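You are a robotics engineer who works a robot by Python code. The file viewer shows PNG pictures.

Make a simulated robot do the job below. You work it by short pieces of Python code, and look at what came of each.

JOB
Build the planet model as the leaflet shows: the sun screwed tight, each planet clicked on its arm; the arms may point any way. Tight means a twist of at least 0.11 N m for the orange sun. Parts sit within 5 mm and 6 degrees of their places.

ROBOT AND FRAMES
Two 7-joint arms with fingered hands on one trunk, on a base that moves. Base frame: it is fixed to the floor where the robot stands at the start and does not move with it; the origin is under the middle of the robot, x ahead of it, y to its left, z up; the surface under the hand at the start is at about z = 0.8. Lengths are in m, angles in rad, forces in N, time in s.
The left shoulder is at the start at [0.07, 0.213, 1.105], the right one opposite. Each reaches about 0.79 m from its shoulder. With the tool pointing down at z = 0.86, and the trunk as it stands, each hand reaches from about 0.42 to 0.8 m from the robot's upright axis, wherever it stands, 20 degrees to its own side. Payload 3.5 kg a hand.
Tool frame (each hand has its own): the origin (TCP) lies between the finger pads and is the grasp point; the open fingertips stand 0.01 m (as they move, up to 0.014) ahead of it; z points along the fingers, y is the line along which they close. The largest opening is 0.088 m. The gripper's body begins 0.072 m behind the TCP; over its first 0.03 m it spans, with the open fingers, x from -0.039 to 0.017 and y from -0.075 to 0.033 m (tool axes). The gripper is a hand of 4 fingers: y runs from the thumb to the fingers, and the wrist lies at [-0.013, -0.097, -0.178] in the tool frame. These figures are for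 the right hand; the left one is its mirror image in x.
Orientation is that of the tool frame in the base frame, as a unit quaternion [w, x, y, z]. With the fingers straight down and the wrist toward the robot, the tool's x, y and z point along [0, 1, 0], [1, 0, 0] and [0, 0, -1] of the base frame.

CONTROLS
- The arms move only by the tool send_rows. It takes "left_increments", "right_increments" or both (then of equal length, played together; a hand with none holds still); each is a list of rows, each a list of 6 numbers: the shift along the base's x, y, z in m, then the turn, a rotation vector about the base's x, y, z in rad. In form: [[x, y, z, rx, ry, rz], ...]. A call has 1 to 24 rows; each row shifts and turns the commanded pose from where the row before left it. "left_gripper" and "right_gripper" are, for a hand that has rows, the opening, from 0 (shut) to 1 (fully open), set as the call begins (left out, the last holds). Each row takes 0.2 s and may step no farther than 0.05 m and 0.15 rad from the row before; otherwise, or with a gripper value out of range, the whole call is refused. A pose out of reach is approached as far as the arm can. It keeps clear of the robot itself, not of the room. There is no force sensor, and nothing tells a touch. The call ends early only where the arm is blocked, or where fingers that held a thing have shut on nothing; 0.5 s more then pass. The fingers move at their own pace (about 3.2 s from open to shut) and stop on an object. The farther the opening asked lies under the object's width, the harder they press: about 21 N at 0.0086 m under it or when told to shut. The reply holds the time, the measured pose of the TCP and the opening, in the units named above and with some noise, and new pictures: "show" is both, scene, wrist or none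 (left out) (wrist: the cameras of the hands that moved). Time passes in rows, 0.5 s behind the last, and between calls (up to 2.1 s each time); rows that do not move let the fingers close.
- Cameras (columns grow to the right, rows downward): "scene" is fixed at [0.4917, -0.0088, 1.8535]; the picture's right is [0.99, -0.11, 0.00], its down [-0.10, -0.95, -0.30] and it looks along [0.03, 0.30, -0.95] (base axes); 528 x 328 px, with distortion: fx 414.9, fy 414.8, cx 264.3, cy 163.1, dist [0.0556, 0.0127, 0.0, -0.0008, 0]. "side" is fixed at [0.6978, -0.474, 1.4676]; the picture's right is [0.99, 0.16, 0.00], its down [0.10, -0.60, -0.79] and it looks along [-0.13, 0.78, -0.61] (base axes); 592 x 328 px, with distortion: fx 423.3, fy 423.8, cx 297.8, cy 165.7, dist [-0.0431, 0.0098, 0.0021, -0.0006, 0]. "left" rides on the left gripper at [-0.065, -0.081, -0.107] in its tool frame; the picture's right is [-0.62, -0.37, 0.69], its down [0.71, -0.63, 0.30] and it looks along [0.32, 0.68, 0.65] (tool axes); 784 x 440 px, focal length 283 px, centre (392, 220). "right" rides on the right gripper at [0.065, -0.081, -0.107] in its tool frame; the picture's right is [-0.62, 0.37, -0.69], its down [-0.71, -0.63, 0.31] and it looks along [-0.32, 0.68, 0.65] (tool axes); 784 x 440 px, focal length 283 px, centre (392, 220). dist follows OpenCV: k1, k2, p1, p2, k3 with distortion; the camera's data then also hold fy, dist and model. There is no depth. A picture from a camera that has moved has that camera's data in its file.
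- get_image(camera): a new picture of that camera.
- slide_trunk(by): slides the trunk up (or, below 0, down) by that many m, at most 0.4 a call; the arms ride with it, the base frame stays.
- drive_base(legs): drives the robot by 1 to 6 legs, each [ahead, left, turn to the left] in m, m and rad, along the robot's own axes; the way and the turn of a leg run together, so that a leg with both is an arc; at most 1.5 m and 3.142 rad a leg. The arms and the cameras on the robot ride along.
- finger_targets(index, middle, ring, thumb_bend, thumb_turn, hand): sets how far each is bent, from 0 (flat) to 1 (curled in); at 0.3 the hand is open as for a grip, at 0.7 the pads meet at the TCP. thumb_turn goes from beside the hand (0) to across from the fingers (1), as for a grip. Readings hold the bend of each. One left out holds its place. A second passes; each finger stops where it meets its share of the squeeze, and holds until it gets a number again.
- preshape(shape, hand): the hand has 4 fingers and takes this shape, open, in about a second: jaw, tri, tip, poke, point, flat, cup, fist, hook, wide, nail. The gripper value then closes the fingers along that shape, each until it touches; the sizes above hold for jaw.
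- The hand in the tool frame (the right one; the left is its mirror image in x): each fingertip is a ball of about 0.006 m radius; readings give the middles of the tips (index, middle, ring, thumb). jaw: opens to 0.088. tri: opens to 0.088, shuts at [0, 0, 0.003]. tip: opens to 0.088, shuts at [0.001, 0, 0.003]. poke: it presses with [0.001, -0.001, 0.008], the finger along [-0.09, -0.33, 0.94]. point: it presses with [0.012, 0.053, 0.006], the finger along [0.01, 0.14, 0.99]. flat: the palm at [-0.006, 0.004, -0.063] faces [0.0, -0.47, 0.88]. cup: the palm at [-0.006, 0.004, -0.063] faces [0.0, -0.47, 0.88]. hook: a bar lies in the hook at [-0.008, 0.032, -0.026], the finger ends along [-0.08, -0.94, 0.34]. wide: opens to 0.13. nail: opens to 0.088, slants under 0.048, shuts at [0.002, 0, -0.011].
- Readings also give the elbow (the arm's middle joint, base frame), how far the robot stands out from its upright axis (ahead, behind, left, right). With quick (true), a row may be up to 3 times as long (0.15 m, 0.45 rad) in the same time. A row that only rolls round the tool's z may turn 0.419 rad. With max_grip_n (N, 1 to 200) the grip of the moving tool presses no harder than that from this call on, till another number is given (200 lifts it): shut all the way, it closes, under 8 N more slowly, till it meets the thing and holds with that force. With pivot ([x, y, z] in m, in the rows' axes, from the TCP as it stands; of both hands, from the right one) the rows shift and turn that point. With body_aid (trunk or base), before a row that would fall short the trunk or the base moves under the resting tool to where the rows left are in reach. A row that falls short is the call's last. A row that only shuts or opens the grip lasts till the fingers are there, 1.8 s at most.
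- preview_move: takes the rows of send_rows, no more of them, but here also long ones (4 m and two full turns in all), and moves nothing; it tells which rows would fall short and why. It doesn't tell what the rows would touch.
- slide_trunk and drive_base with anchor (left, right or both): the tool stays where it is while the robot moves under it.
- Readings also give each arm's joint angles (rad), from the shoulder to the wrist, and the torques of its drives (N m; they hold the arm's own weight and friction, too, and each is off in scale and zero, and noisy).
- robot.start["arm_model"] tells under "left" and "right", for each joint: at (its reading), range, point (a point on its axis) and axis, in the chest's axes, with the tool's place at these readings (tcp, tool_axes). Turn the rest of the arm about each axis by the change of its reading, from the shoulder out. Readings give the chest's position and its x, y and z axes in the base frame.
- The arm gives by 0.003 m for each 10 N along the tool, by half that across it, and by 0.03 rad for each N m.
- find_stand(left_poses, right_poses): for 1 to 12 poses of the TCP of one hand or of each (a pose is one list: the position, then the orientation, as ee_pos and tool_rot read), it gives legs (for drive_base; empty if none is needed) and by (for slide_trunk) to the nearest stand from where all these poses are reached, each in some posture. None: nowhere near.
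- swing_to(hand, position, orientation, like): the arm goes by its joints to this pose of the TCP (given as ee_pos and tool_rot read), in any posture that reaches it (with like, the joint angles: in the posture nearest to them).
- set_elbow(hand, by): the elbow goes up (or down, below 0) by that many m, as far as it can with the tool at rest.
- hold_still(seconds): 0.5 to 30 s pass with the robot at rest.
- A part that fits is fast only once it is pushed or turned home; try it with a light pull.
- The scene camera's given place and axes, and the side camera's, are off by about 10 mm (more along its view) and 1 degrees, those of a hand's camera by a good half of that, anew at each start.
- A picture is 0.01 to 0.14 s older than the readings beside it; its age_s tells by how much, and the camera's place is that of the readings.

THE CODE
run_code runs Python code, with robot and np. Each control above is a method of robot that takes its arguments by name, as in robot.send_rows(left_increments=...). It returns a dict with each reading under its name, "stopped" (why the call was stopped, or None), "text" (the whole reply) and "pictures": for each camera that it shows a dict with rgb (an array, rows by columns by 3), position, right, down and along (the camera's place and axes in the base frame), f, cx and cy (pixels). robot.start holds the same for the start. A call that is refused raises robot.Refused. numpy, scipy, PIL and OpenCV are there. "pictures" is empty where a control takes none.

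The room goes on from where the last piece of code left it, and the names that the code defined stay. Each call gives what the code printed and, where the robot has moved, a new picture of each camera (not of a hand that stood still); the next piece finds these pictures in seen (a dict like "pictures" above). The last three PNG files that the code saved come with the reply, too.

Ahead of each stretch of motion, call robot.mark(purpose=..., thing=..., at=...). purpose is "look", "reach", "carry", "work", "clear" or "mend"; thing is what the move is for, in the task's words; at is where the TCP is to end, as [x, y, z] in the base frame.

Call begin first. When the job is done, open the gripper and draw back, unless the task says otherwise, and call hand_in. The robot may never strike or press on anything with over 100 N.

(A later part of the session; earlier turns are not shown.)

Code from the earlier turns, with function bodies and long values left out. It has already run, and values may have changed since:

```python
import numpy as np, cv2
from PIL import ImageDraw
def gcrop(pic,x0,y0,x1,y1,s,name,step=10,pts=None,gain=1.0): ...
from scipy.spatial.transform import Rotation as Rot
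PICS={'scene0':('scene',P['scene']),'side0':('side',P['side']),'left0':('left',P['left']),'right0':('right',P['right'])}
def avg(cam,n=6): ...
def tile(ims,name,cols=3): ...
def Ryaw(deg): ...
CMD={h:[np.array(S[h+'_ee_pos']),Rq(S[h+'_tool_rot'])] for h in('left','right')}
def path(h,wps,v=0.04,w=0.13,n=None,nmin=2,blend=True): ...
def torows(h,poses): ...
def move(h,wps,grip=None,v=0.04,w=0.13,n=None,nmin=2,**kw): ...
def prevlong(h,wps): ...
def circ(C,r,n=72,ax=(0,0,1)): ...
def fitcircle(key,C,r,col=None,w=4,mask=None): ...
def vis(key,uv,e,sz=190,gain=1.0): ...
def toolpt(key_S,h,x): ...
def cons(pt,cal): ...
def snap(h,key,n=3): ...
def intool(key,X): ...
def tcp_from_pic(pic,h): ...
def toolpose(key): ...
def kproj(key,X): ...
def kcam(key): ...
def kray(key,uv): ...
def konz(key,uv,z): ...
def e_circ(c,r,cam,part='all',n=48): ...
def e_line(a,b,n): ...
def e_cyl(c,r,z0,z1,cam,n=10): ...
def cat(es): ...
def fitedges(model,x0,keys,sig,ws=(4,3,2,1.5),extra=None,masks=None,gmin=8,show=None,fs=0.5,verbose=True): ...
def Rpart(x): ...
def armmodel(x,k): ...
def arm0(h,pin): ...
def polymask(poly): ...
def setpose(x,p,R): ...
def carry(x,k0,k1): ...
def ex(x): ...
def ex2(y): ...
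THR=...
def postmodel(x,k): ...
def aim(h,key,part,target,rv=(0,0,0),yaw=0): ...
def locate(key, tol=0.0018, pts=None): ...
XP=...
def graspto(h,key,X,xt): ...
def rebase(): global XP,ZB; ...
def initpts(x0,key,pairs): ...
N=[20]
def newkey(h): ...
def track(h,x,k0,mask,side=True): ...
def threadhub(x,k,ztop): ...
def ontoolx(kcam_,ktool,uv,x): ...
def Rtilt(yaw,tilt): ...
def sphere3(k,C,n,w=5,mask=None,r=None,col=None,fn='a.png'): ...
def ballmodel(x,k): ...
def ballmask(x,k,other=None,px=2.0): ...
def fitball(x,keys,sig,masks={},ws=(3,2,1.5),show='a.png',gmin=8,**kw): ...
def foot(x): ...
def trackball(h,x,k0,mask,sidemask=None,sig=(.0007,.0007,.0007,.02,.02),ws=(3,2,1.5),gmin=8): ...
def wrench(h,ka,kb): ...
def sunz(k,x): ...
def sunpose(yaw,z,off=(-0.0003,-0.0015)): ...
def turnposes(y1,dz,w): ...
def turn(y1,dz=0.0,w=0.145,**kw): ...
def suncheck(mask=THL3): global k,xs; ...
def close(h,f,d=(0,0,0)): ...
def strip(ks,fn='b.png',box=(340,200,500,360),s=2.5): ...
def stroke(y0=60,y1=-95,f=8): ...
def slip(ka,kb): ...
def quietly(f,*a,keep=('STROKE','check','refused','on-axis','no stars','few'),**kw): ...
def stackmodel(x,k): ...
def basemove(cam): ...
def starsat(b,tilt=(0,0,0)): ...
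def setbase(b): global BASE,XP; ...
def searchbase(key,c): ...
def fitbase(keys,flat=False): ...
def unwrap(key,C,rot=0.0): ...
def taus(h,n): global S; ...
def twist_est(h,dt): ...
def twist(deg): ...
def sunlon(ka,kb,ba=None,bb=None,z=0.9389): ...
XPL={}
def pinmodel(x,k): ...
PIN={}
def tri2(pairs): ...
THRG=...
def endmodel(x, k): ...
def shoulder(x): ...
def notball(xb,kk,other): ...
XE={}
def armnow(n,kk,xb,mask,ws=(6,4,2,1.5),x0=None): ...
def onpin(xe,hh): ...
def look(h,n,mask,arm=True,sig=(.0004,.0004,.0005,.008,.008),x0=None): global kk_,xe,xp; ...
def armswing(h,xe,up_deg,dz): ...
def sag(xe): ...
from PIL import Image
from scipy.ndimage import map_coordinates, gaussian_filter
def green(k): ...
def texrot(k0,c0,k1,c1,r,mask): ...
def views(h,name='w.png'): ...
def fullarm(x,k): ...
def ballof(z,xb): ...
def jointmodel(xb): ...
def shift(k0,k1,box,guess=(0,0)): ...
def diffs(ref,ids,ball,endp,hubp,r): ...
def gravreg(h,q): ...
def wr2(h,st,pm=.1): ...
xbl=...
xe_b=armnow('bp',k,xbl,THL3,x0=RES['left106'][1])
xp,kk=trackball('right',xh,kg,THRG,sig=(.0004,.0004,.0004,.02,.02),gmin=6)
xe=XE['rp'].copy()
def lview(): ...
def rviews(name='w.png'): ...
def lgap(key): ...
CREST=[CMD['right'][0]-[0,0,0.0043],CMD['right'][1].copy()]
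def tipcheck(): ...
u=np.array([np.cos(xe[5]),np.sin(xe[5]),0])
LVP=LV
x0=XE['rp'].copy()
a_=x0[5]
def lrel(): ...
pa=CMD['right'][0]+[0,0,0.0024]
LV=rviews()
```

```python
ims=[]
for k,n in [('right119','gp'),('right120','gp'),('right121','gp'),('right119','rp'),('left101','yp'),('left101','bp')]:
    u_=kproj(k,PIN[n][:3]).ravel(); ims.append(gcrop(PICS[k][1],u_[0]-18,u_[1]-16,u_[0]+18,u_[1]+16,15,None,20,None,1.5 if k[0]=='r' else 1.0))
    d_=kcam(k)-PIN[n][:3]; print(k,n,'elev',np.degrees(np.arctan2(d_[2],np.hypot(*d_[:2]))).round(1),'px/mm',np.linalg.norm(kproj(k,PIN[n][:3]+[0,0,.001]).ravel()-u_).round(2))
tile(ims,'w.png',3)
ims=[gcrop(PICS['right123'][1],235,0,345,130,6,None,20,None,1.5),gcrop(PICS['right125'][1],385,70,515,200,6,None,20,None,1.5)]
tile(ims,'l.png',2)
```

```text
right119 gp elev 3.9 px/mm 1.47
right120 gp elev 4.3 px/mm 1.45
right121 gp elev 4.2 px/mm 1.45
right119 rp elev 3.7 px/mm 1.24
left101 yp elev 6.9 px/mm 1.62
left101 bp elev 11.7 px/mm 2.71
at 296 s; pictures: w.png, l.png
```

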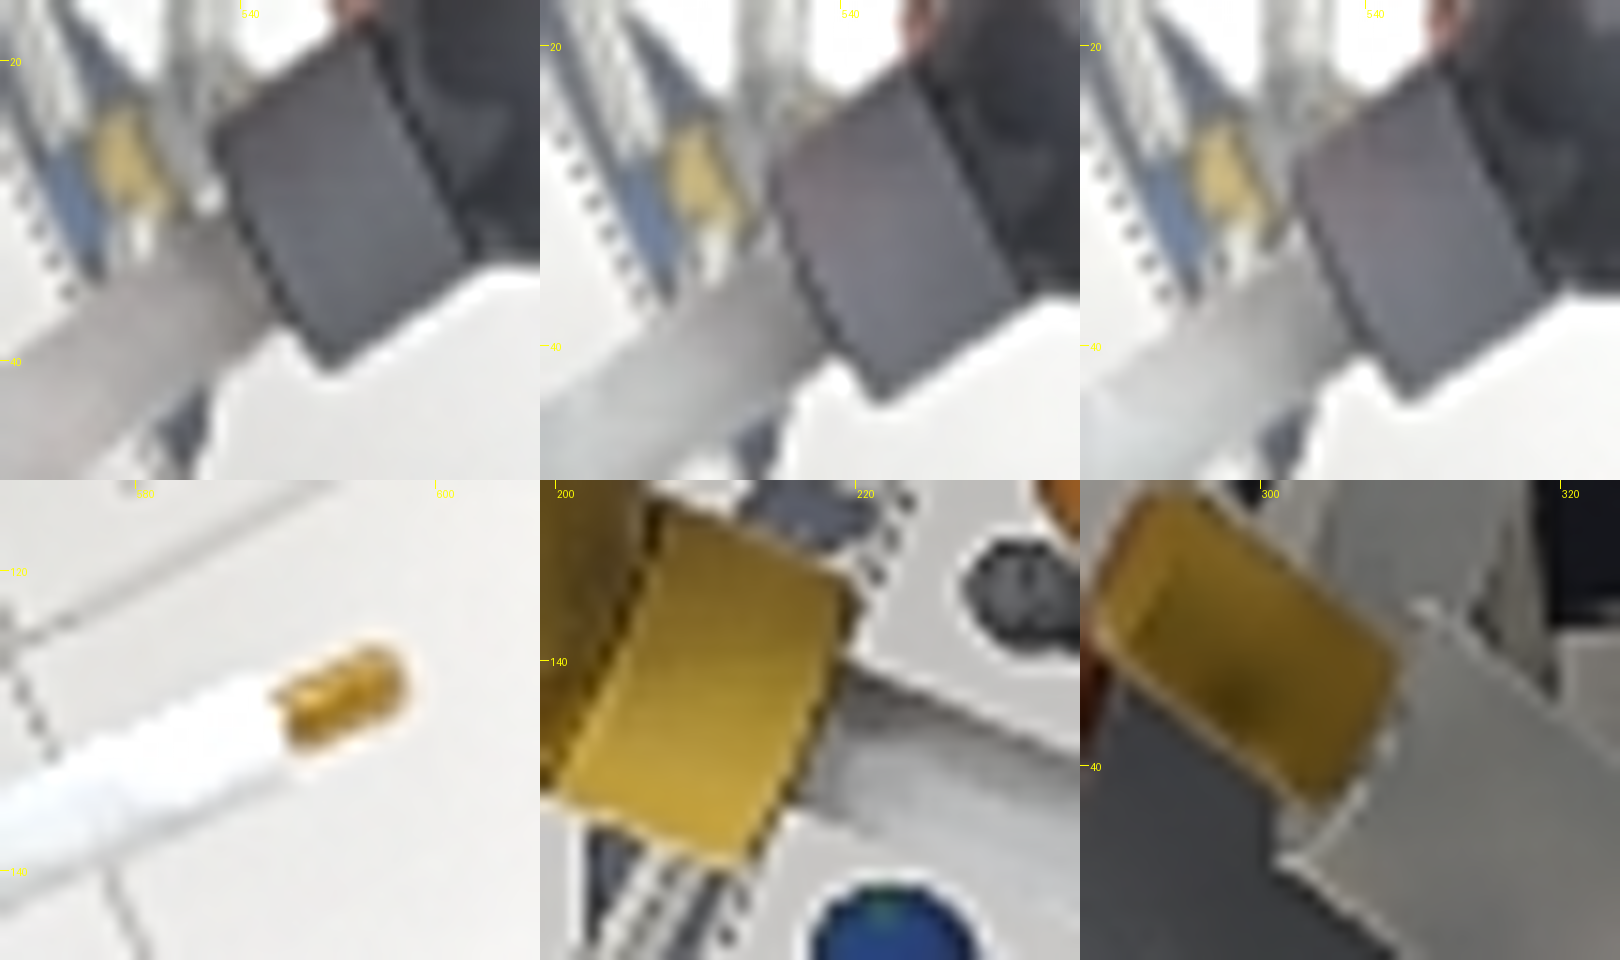

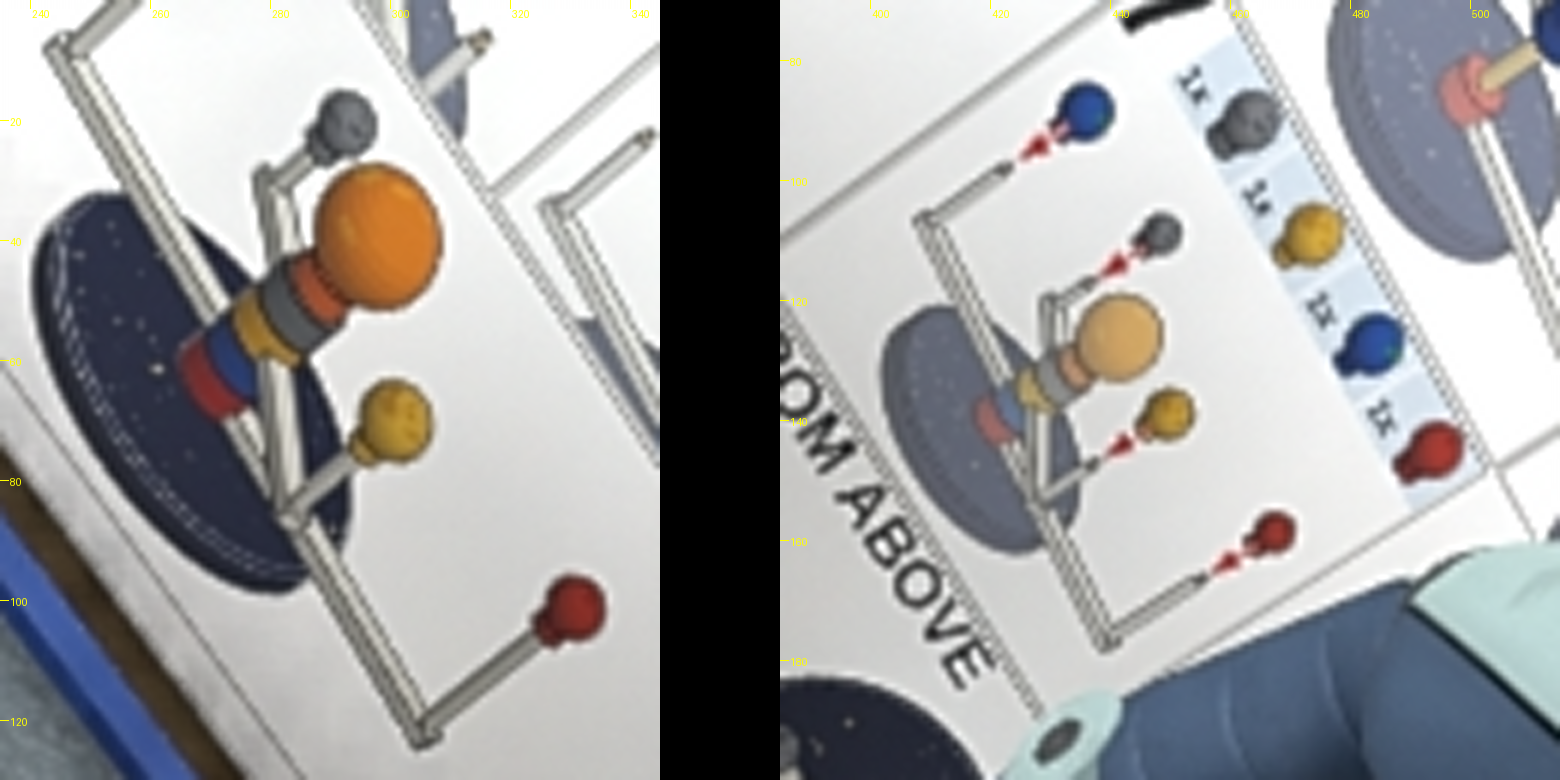

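```python
pa=CREST[0]+[0.0003,0.0003,0.0012]
robot.mark(purpose='clear',thing='red planet',at=[0.62,-0.05,1.02])
move('right',[(pa,None)],n=2,quiet=True)
move('right',[(pa,None)],grip=0.5,n=1)
k=newkey('right'); locate(k); kk_=k; PICS['side%d'%N[0]]=('side',avg('side',5)); LV=rviews()
xrl=fitball(np.r_[0.786,0.1125,0.936,0,0,0,xp[6:]],[k,LV],[.001,.001,.001,.03,.03,0,0,0,0],{k:THR,LV:lambda uv:uv[:,1]>2},ws=(4,3,1.5),show='b.png',gmin=6)
print(intool(k,xrl[:3])); xe=armnow('rp',k,xrl,THR,x0=XE['rp']); xp=xrl; lgap(LV); tipcheck()
# the same reading for the grey planet, known to be flush
xg=fitball(np.r_[0.7095,0.1903,0.9335,0,0,0,XPL['gp'][6:]],['right86','right90','left103'],[.001,.001,.001,.03,.03,0,0,0,0],{'right86':THR},ws=(4,3,1.5),show=None,gmin=6)
armnow('gp','right86',xg,THR)
```

```text
NOTE ["right joints allow a turn about the tool's z of: [0.873, -1.047]"]
right t 298.2 pos [0.7847 0.1127 0.9371] err mm [-0.7 -0.4  0.6] rot err mrad [-4.6  3.2  1.3] open 0.0434 stopped None
   bend [0.51, 0.5, 0.96, 0.51, 1.0] tips [[0.0072, 0.0263, 0.0036], [-0.0066, 0.0274, 0.0031], [-0.0207, -0.0059, -0.0469], [-0.0008, -0.0298, 0.002]] 
   q [2.026, 0.178, 0.895, 1.196, 0.668, -0.187, -0.724] tau [16.84, 1.05, 4.13, -3.41, -0.71, 0.29, -0.02] elbow [0.5316, -0.1482, 1.2195] chest z 1.1058
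NOTE ["right joints allow a turn about the tool's z of: [0.873, -1.047]"]
right131 stars 10 shift [ 0.0003 -0.0011]
  extra [-0.0002  0.0006  0.0007  0.0004 -0.0002  0.001 ] rms px 0.40284848611681473
   model F [ 0.5  0.2 -0.7] dt [ 0.22  0.39  0.13 -0.18  0.05 -0.04  0.21]
fit [ 0.7861  0.1128  0.9362 -0.0097  0.004   0.      0.013   0.0199  0.0076] 
 sd [0.0003 0.0002 0.0003 0.0142 0.0172 0.     0.     0.     0.    ] {'right131': (61, 0.49), 'lv131': (88, 0.21)}
[-0.0008  0.0004  0.0021]
   arm tilt [ 0.3 -0.2] dir -47.3 shoulder [0.7853 0.1121 0.9153] foot in pin frame mm [0.1 0.9 1. ]
   two-camera gap [-0.4  0.1  1.4] foot [0.7859 0.1126 0.9163] sag 0.26 | left px: bar end [-0.   -0.03] sun [0.   0.08] base edge [-0.01  0.04]
left: leaflet [-0.01  0.06] mat [-0.04  0.07] stars [-0.02  0.04] rim [-0.03  0.08] sun [0.   0.08]
side: stars [-0.01  0.01] stars right [-0.05 -0.09] far rim [-0.    0.02] sun [0.   0.09]
fit [ 0.7096  0.1892  0.9334 -0.0062 -0.0155  0.      0.0118  0.0173  0.0078] 
 sd [0.0002 0.0001 0.0001 0.0148 0.0182 0.     0.     0.     0.    ] {'right86': (58, 0.55), 'right90': (90, 0.33), 'left103': (90, 0.38)}
   arm tilt [ 0.5 -0.3] dir -50.7 shoulder [0.7097 0.1893 0.916 ] foot in pin frame mm [ 0.2 -0.   0.1]
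at 298 s; pictures: scene, right, side, w.png, b.png, a.png
```

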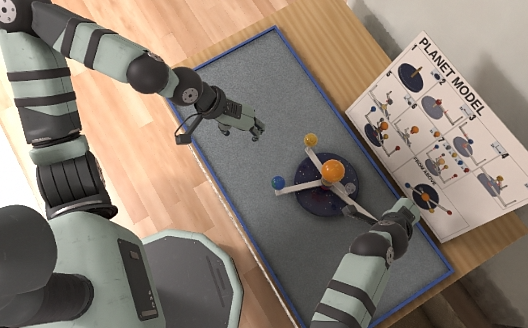

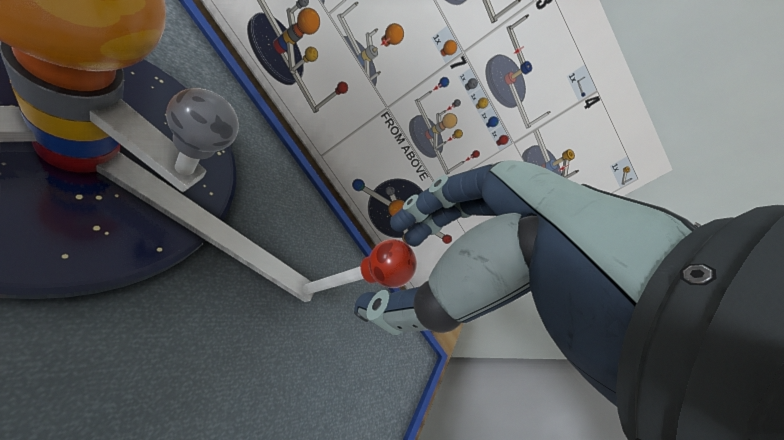

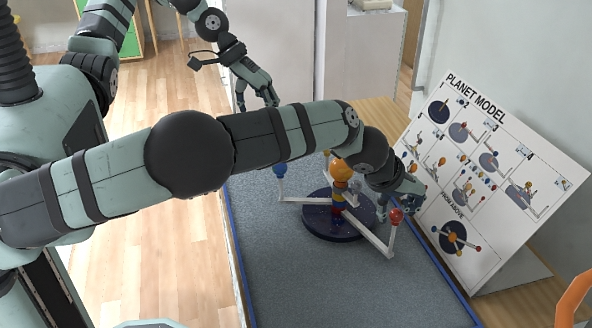

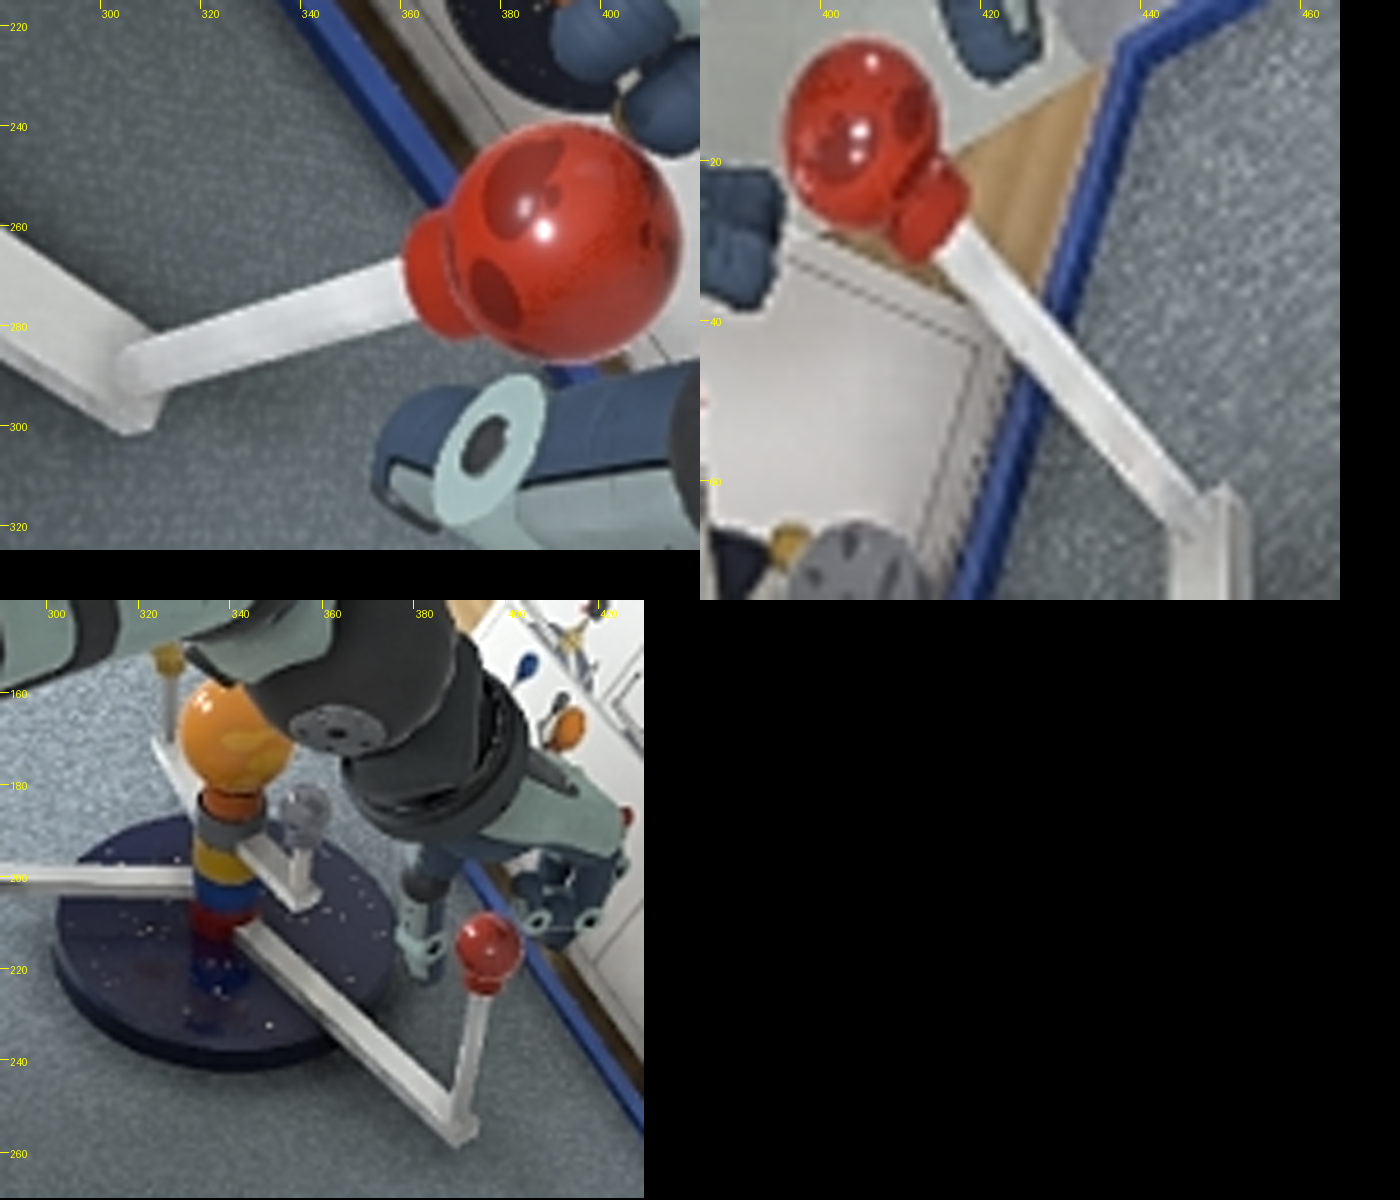

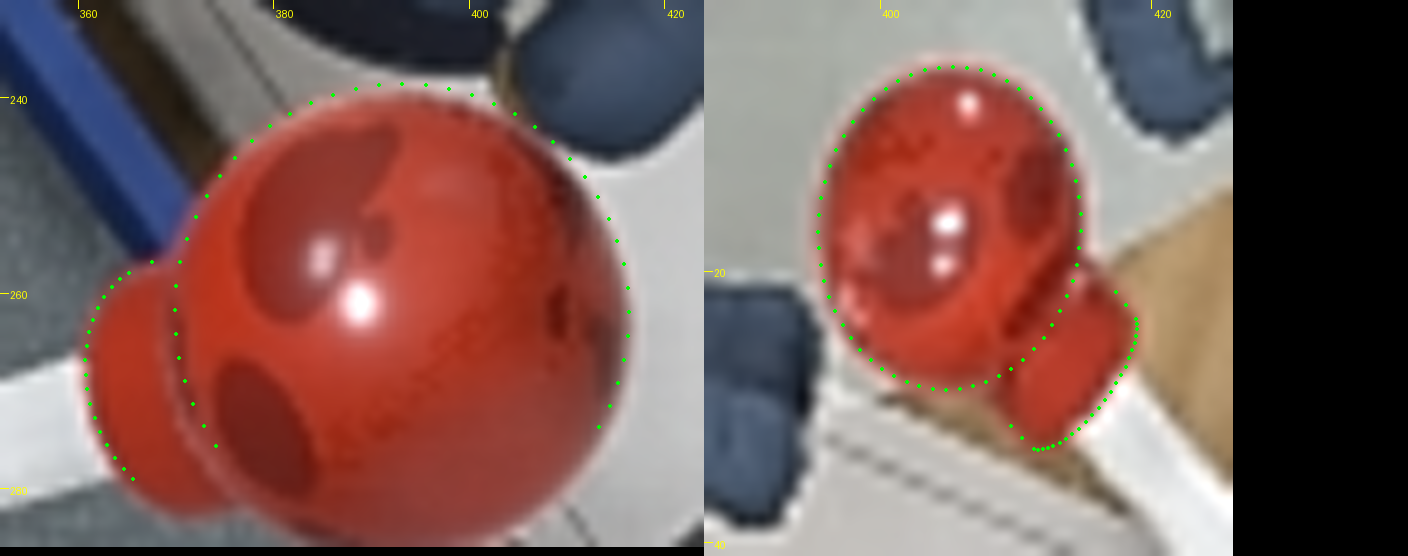

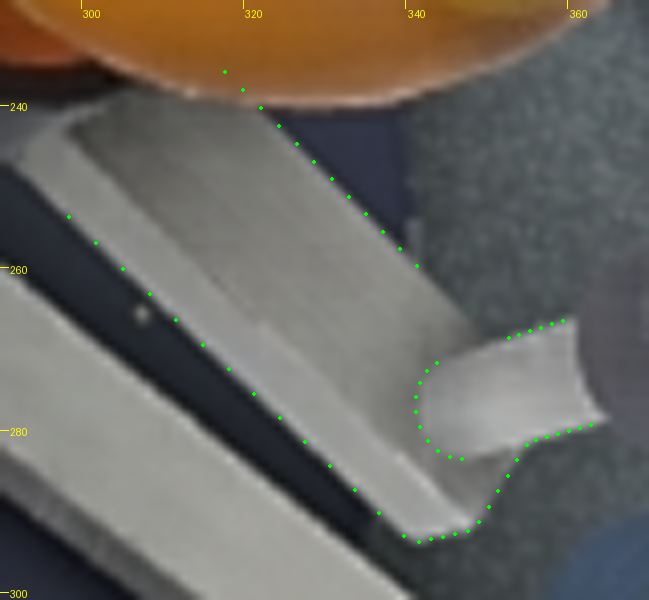

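```python
def Rp(yaw,pitch):
    R=Ryaw(yaw); ax=-R[:,0]; return Rot.from_rotvec(ax*np.radians(pitch)).as_matrix()@R
print(Rp(40,30)[:,2])
CP_=np.array([0.065,-0.081,-0.107]); CA=np.array([[-0.62,0.37,-0.69],[-0.71,-0.63,0.31],[-0.32,0.68,0.65]])
def pv(p,R,X):
    d=CA@(R.T@(X-p)-CP_); return np.array([392,220])+283*d[:2]/d[2]
for p,yaw,pit in [((0.60,0.0,0.88),55,30),((0.60,0.0,0.88),65,30),((0.58,-0.03,0.88),55,30),((0.58,-0.03,0.89),60,38),((0.56,0.0,0.88),50,30),((0.55,0.0,0.87),55,20)]:
    p=np.array(p);R=Rp(yaw,pit); cam=p+R@CP_; o=[]
    for X in (np.array([0.5458,0.218,0.912]),PIN['rp'][:3]):
        d_=cam-X; o+=[pv(p,R,X).round(0),'el %.1f'%np.degrees(np.arctan2(d_[2],np.hypot(*d_[:2]))),'px/mm %.2f'%np.linalg.norm(pv(p,R,X+[0,0,.001])-pv(p,R,X))]
    c=CMD['right'][0]
    pp=path('right',[(c+[0,0,0.042],None,0.02),(np.array([0.73,0.06,0.985]),None),(p,R)])
    print(p,yaw,pit,cam,*o,len(pp),robot.preview_move(right_increments=torows('right',pp))['text'][:160].split('\n')[0])
```

```text
[ 0.383   0.3214 -0.866 ]
[0.6  0.   0.88] 55 30 [ 0.4758 -0.064   0.9322] [279.   2.] el 4.0 px/mm 1.33 [452. 214.] el 2.7 px/mm 0.83 10 every row is in reach
[0.6  0.   0.88] 65 30 [ 0.4888 -0.0846  0.9322] [313.  42.] el 3.7 px/mm 1.14 [470. 239.] el 2.7 px/mm 0.85 11 every row is in reach
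[ 0.58 -0.03  0.88] 55 30 [ 0.4558 -0.094   0.9322] [292.  14.] el 3.6 px/mm 1.15 [446. 203.] el 2.5 px/mm 0.76 11 every row is in reach
[ 0.58 -0.03  0.89] 60 38 [ 0.4589 -0.1098  0.9244] [282.  63.] el 2.1 px/mm 1.02 [430. 234.] el 1.3 px/mm 0.73 12 every row is in reach
[0.56 0.   0.88] 50 30 [ 0.4307 -0.0529  0.9322] [300.  28.] el 3.9 px/mm 1.24 [452. 212.] el 2.5 px/mm 0.76 11 every row is in reach
[0.55 0.   0.87] 55 20 [ 0.4321 -0.055   0.9428] [355.  20.] el 6.0 px/mm 1.25 [498. 209.] el 4.0 px/mm 0.82 11 every row is in reach
at 298 s; pictures: scene, side
```

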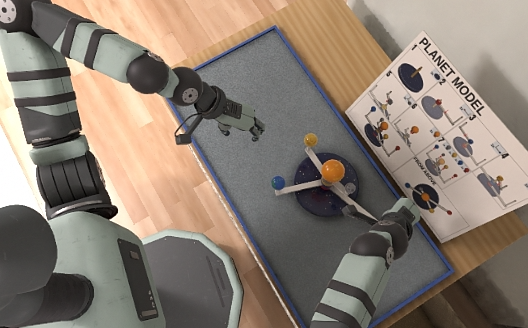

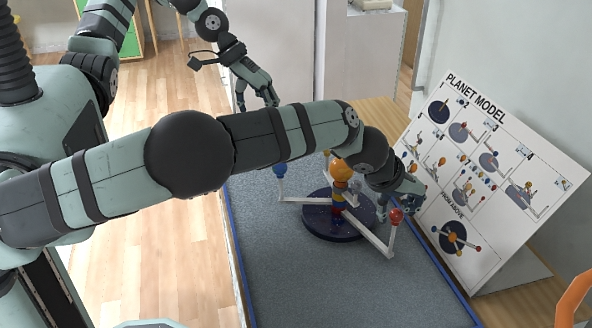

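```python
p=np.array([0.635,-0.02,0.885]);R=Rp(35,28); cam=p+R@CP_
print(cam,pv(p,R,PIN['rp'][:3]),pv(p,R,PIN['gp'][:3]))
c=CMD['right'][0].copy()
wps=[(c+[0,0,0.042],None,0.02),(np.array([0.735,0.065,0.98]),Rp(35,6)),(p,R)]
r=robot.preview_move(right_increments=torows('right',path('right',wps))); print(r['text'])
uv=pv(p,R,PIN['rp'][:3])
if r['text'].startswith('every row') and uv[1]<155:
    robot.mark(purpose='clear',thing='red planet',at=[float(v) for v in p])
    move('right',wps)
    k=newkey('right'); snap('right',k,8); KF=k
    ims=[]
    for n in ('rp','gp'):
        u_=kproj(k,PIN[n][:3]).ravel(); ims.append(gcrop(PICS[k][1],u_[0]-25,u_[1]-25,u_[0]+30,u_[1]+22,12,None,20,None,1.25))
    tile(ims,'w.png',2)
```

```text
[ 0.498  -0.0366  0.9414] [398.3086 141.4085] [328.5519  50.7252]
every row is in reach
right fingertips at the last pose, as now bent (base frame): [[0.651, -0.001, 0.896], [0.659, -0.012, 0.896], [0.624, -0.054, 0.924], [0.614, -0.035, 0.87]]
right t 300.8 pos [ 0.6333 -0.0229  0.8862] err mm [-1.7 -2.9  1.2] rot err mrad [-4.   3.6  0.1] open 0.044 stopped None
   bend [0.51, 0.5, 0.95, 0.5, 1.0] tips [[0.0072, 0.0263, 0.0036], [-0.0078, 0.027, 0.0028], [-0.0207, -0.0059, -0.0469], [-0.0008, -0.0298, 0.002]] 
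   q [1.908, 1.07, 0.717, 2.389, -0.157, 0.857, -1.487] tau [10.12, -2.65, 5.26, 1.6, -1.19, 0.09, 0.0] elbow [0.4733, -0.3886, 1.137] chest z 1.1048
NOTE ["right joints allow a turn about the tool's z of: [0.175, -2.967]"]
at 301 s; pictures: scene, right, side, w.png
```

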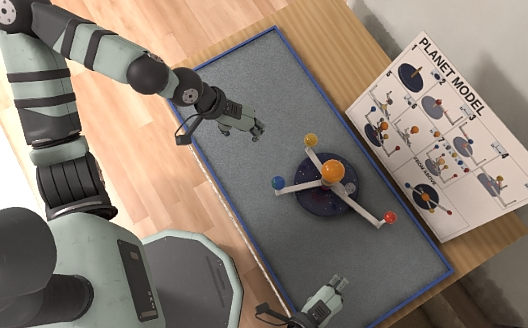

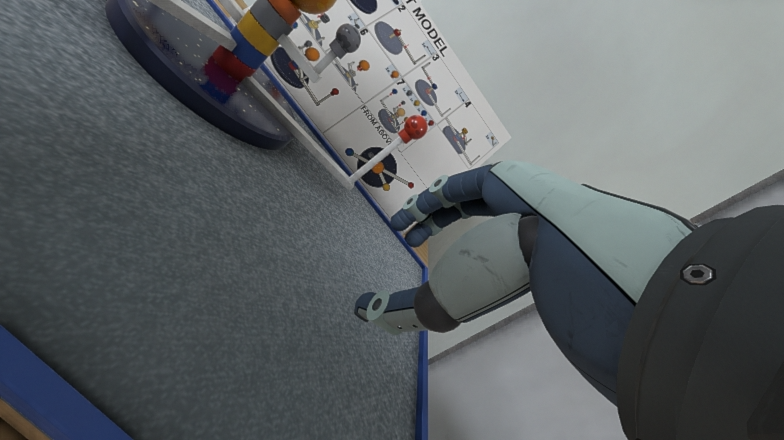

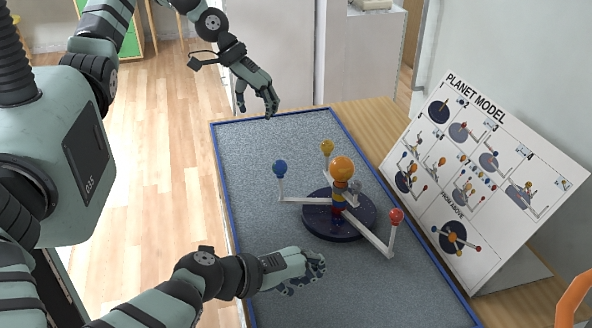

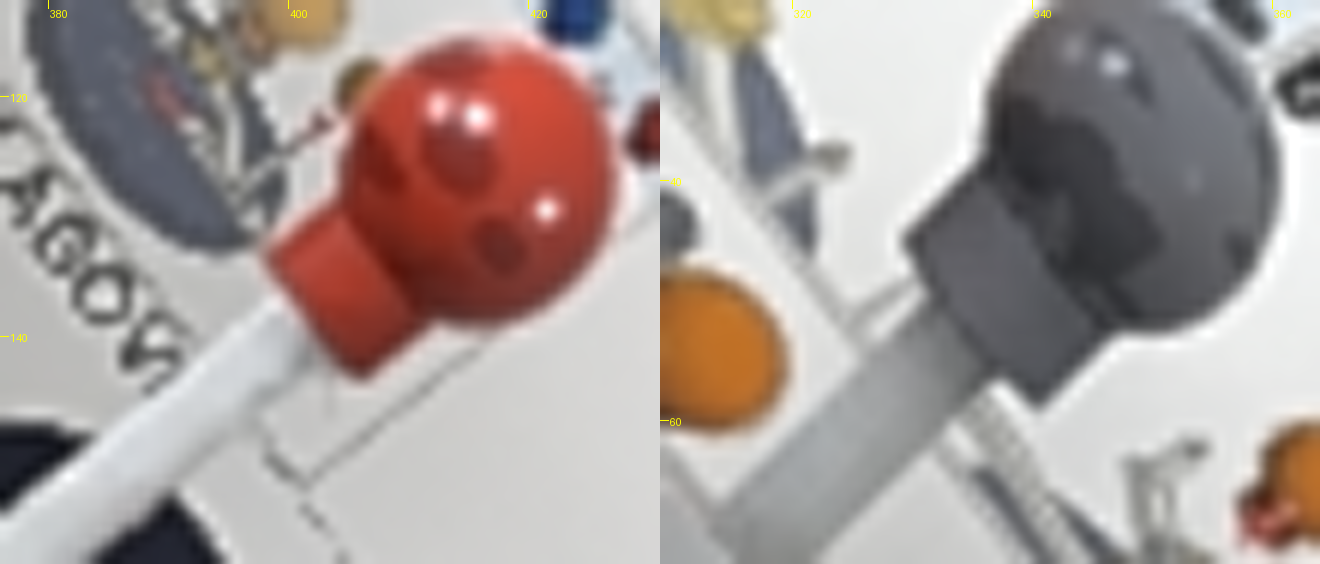

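```python
PICS['sideF']=('side',avg('side',10)); PICS['sceneF']=('scene',avg('scene',10)); kLF=newkey('left'); locate(kLF)
print([q for q in PICS if q.startswith('s')][-45:])
for q in ['side91','side93','side103']:
    print(q,'sun spot shift px',shift(q,'sideF',(337,167,349,176)).round(2),'base stars',shift(q,'sideF',(312,207,328,220)).round(2))
xbf=fitball(xbl,[kLF,'sideF','sceneF'],[.002,.002,.002,.03,.03,0,0,0,0],{},ws=(4,3,1.5),show=None,gmin=6,verbose=False)
xab=fitedges(endmodel,xe_b,[kLF,'sideF'],[.0003,.0003,.0004,.04,.04,.03]+[0]*7,ws=(4,3,1.5),gmin=10,masks={q:notball(xbf,q,lambda uv:np.ones(len(uv),bool)) for q in(kLF,'sideF')},verbose=False)
print('blue arm tilt',np.degrees(xab[3:5]).round(1),'planet tilt',np.degrees(xbf[3:5]).round(1),'gap',(1000*Rpart(xab).T@(foot(xbf)-shoulder(xab))).round(1))
xay=fitedges(endmodel,XE['yp'],[kLF],[.0003,.0003,.0004,.04,.04,.05]+[0]*7,ws=(5,3,1.5),gmin=10,verbose=False); print('yellow arm tilt',np.degrees(xay[3:5]).round(1))
s0=robot.start['pictures']
tile([gcrop(PICS['sideF'][1],255,125,420,270,5,None,50,None,1.15),gcrop(PICS[kLF][1],350,0,550,230,3.2,None,50,None,1.2)],'f.png',2)
tile([gcrop(s0['scene'],150,0,528,328,2,None,50),gcrop(PICS['sceneF'][1],150,0,528,328,2,None,50)],'g.png',2)
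```

```text
left133 stars 19 shift [0.     0.0006]
  extra [ 0.0004 -0.0005  0.0001 -0.0005  0.001   0.0004] rms px 0.18789460595497987
['scene71', 'side71', 'sceneP', 'sideP', 'side78', 'side79', 'side80', 'side81', 'side82', 'side83', 'side84', 'side85', 'side91', 'side92', 'side93', 'side94', 'side95', 'side96', 'side97', 'side98', 'side103', 'side104', 'side105', 'side106', 'side107', 'side108', 'side109', 'side110', 'side111', 'side112', 'side113', 'side114', 'side115', 'side116', 'sideR', 'side123', 'side125', 'side126', 'side127', 'side128', 'side129', 'side130', 'side131', 'sideF', 'sceneF']
side91 sun spot shift px [0.71 0.24] base stars [-0.01 -0.04]
side93 sun spot shift px [0.72 0.19] base stars [ 0.02 -0.05]
side103 sun spot shift px [-0.08  0.06] base stars [ 0.05 -0.1 ]
blue arm tilt [-0.7 -1.9] planet tilt [1.1 0. ] gap [-0.  -0.7  1.5]
yellow arm tilt [-1.2 -1.9]
at 301 s; pictures: f.png, g.png
```

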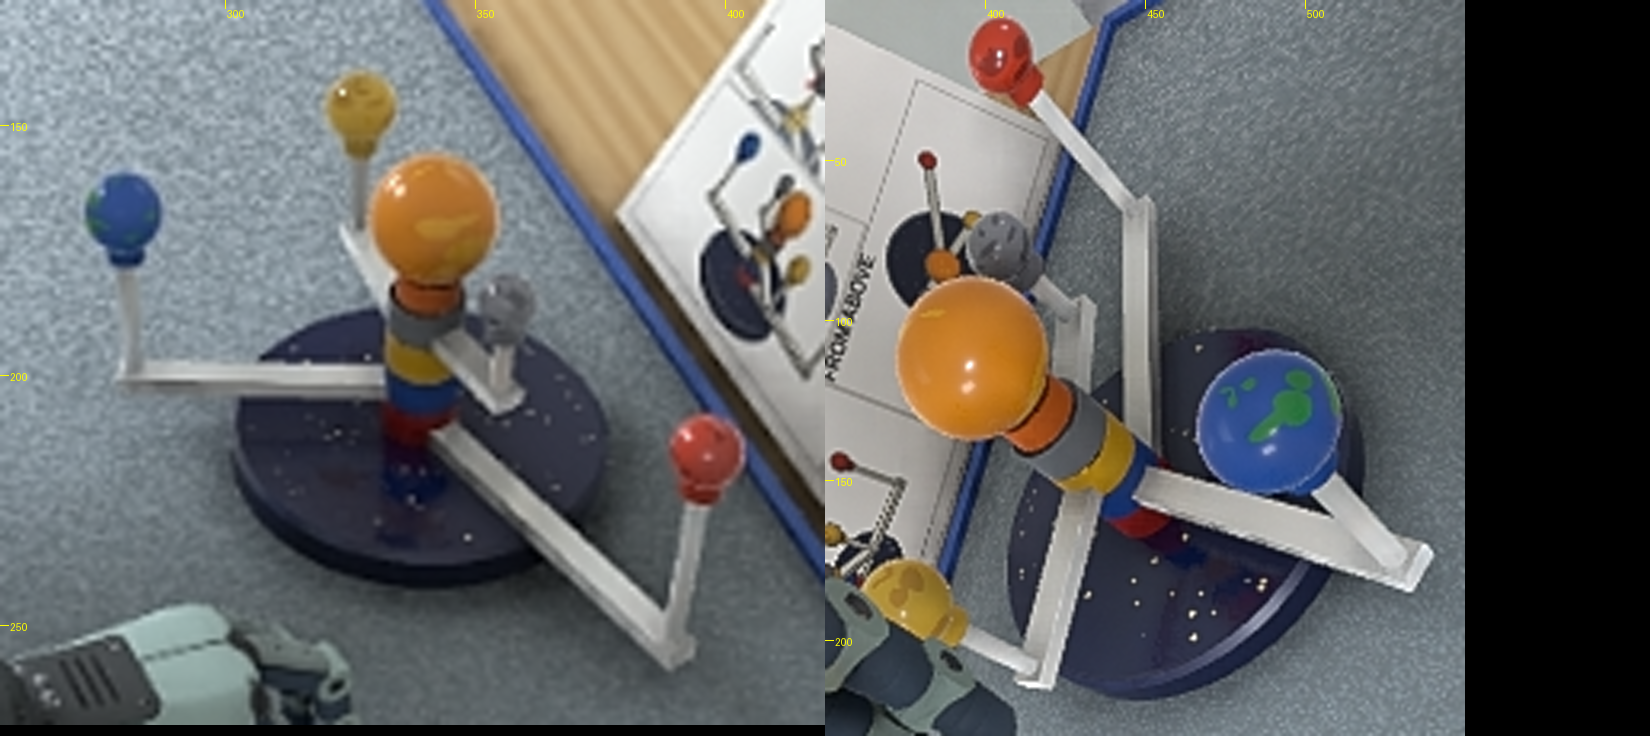

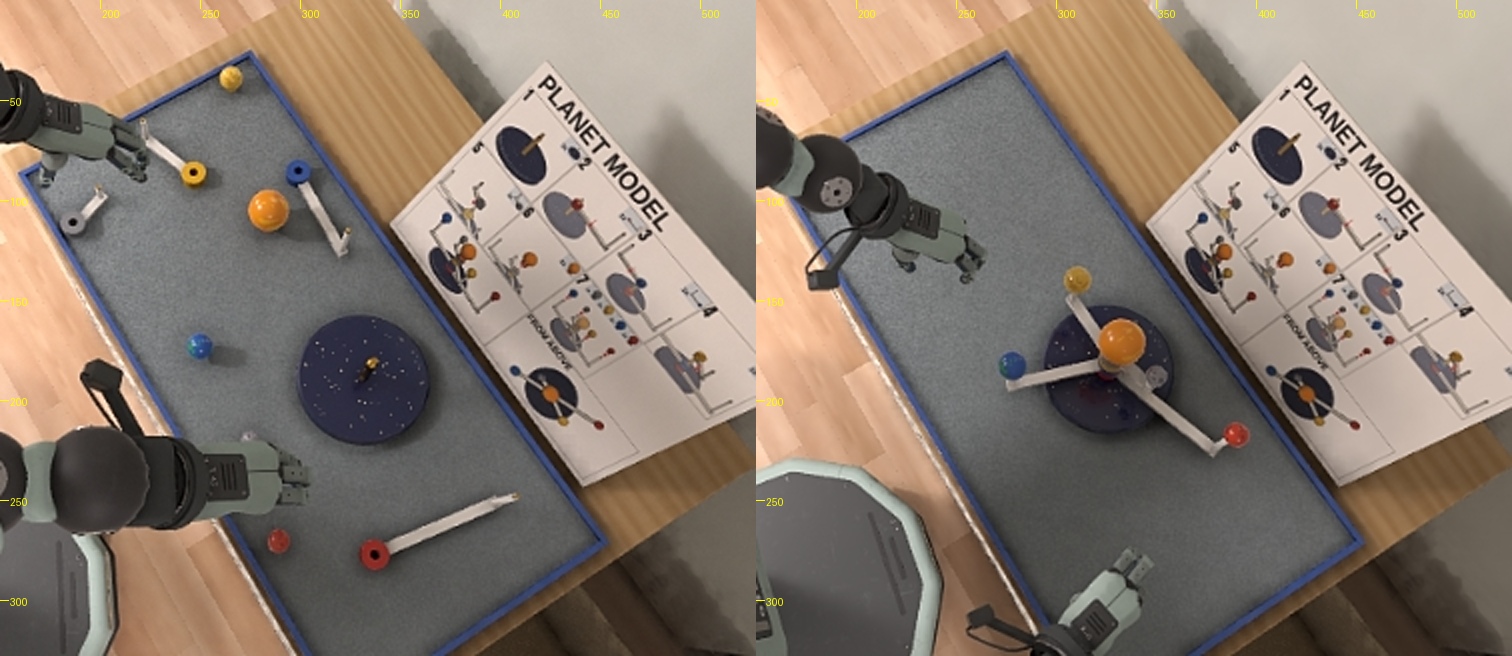

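```python
print([q for q in PICS if q.startswith('right')][-36:])
CS=np.array([XP[0],XP[1],0.939]); RS=0.027
def suncentre(k):
    x0=np.r_[CS,0,0,0,RS,0.04,0.012]
    m=lambda x,k_:tuple(a[:60] for a in ballmodel(x,k_)); H,W=PICS[k][1]['rgb'].shape[:2]
    return fitedges(m,x0,[k],[.001,.001,.001,0,0,0,0.0002,0,0],ws=(4,2,1.5),gmin=10,masks={k:lambda uv:(uv[:,0]>4)&(uv[:,1]>4)&(uv[:,0]<W-4)&(uv[:,1]<H-4)},verbose=False)
def sunmap(k):
    xs=suncentre(k); az,el=np.meshgrid(np.radians(np.arange(-170,-10,0.5)),np.radians(np.arange(60,-20,-0.5)))
    D=np.stack([np.cos(el)*np.cos(az),np.cos(el)*np.sin(az),np.sin(el)],-1).reshape(-1,3); X=xs[:3]+xs[6]*D; U=kproj(k,X)
    v=kcam(k)-X; ok=((v*D).sum(1)/np.linalg.norm(v,axis=1)>0.2)
    im=PICS[k][1]['rgb'].astype(float); C=np.stack([map_coordinates(im[...,c],[U[:,1]-.5,U[:,0]-.5],order=3) for c in range(3)],-1)*ok[:,None]
    return C.reshape(*az.shape,3)
ims=[]
for k in ['sideP','side78','side91','side93','side98','side103','side116','sideF','right78','right86','right123','right131']:
    if k not in PICS: continue
    M=sunmap(k); hcol=(M[...,1]-M[...,2])/(M[...,0]-M[...,2]+1e-3); med=np.median(hcol[M[...,0]>0])
    I=Image.fromarray(np.clip((hcol-med)*600+100,0,255).astype(np.uint8)).convert('RGB').resize((480,240)); d_=ImageDraw.Draw(I); d_.text((3,3),k,fill=(255,255,0))
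    for a_ in range(-160,-10,10): d_.line([((a_+170)*3,228),((a_+170)*3,240)],fill=(255,0,0)); 
    d_.line([((-100+170)*3,0),((-100+170)*3,240)],fill=(0,255,0)); ims.append(I)
tile(ims,'u.png',3)
```

```text
['right10', 'right50', 'right51', 'right52', 'right55', 'right58', 'right61', 'right64', 'right66', 'right73', 'right74', 'right76', 'right77', 'right78', 'right79', 'right80', 'right81', 'right82', 'right83', 'right84', 'right85', 'right86', 'right90', 'right118', 'right119', 'right120', 'right121', 'right123', 'right125', 'right126', 'right127', 'right128', 'right129', 'right130', 'right131', 'right132']
at 301 s; pictures: u.png
```

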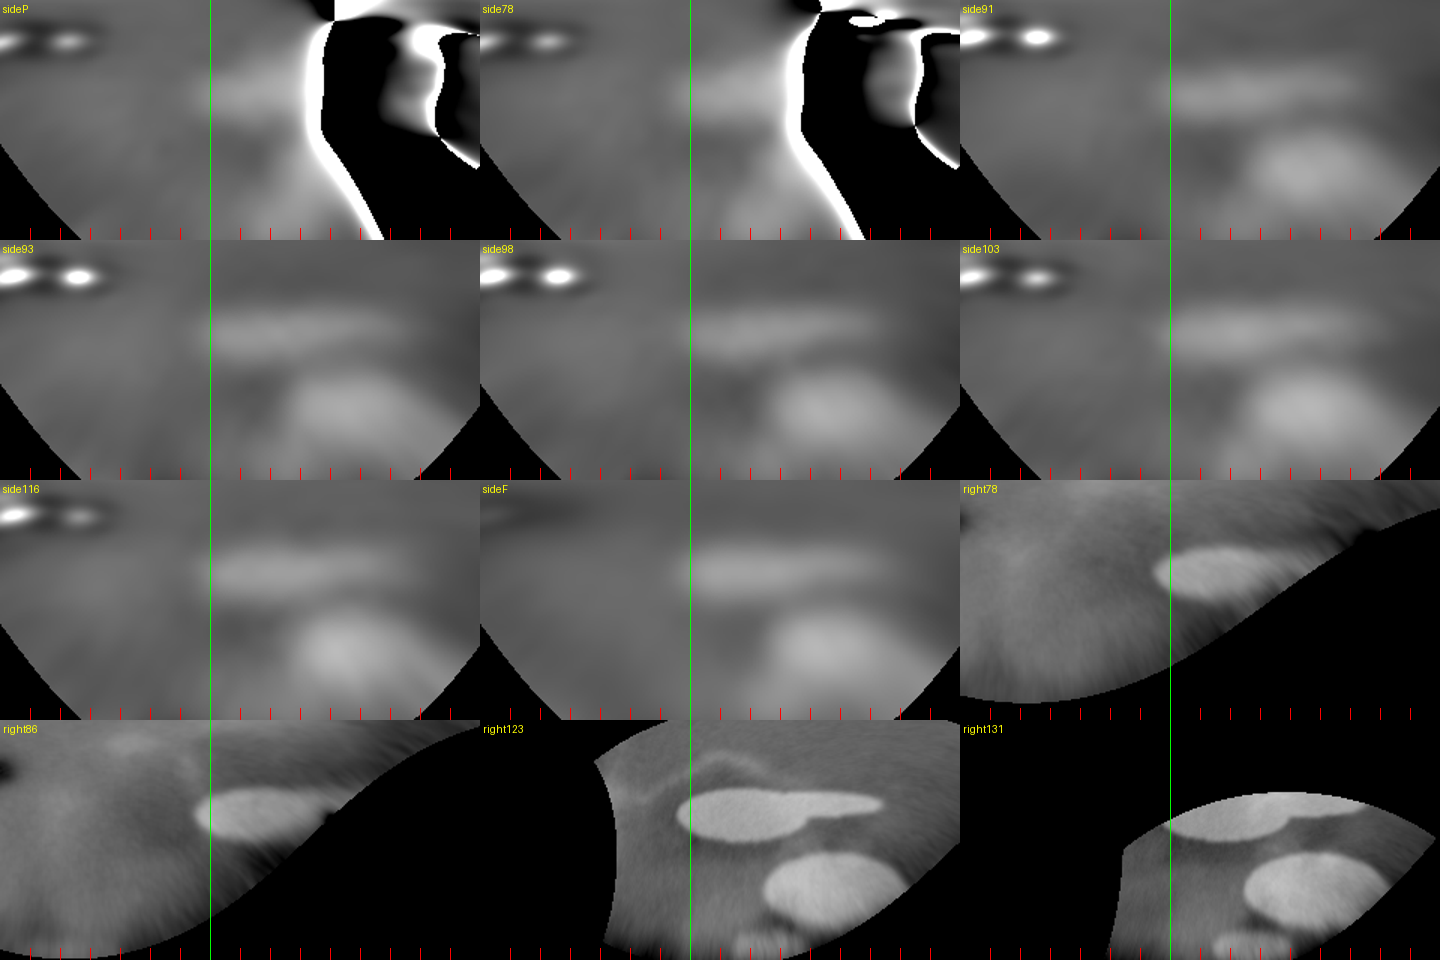

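Request:
hand_in()

```text
Handed in.
```

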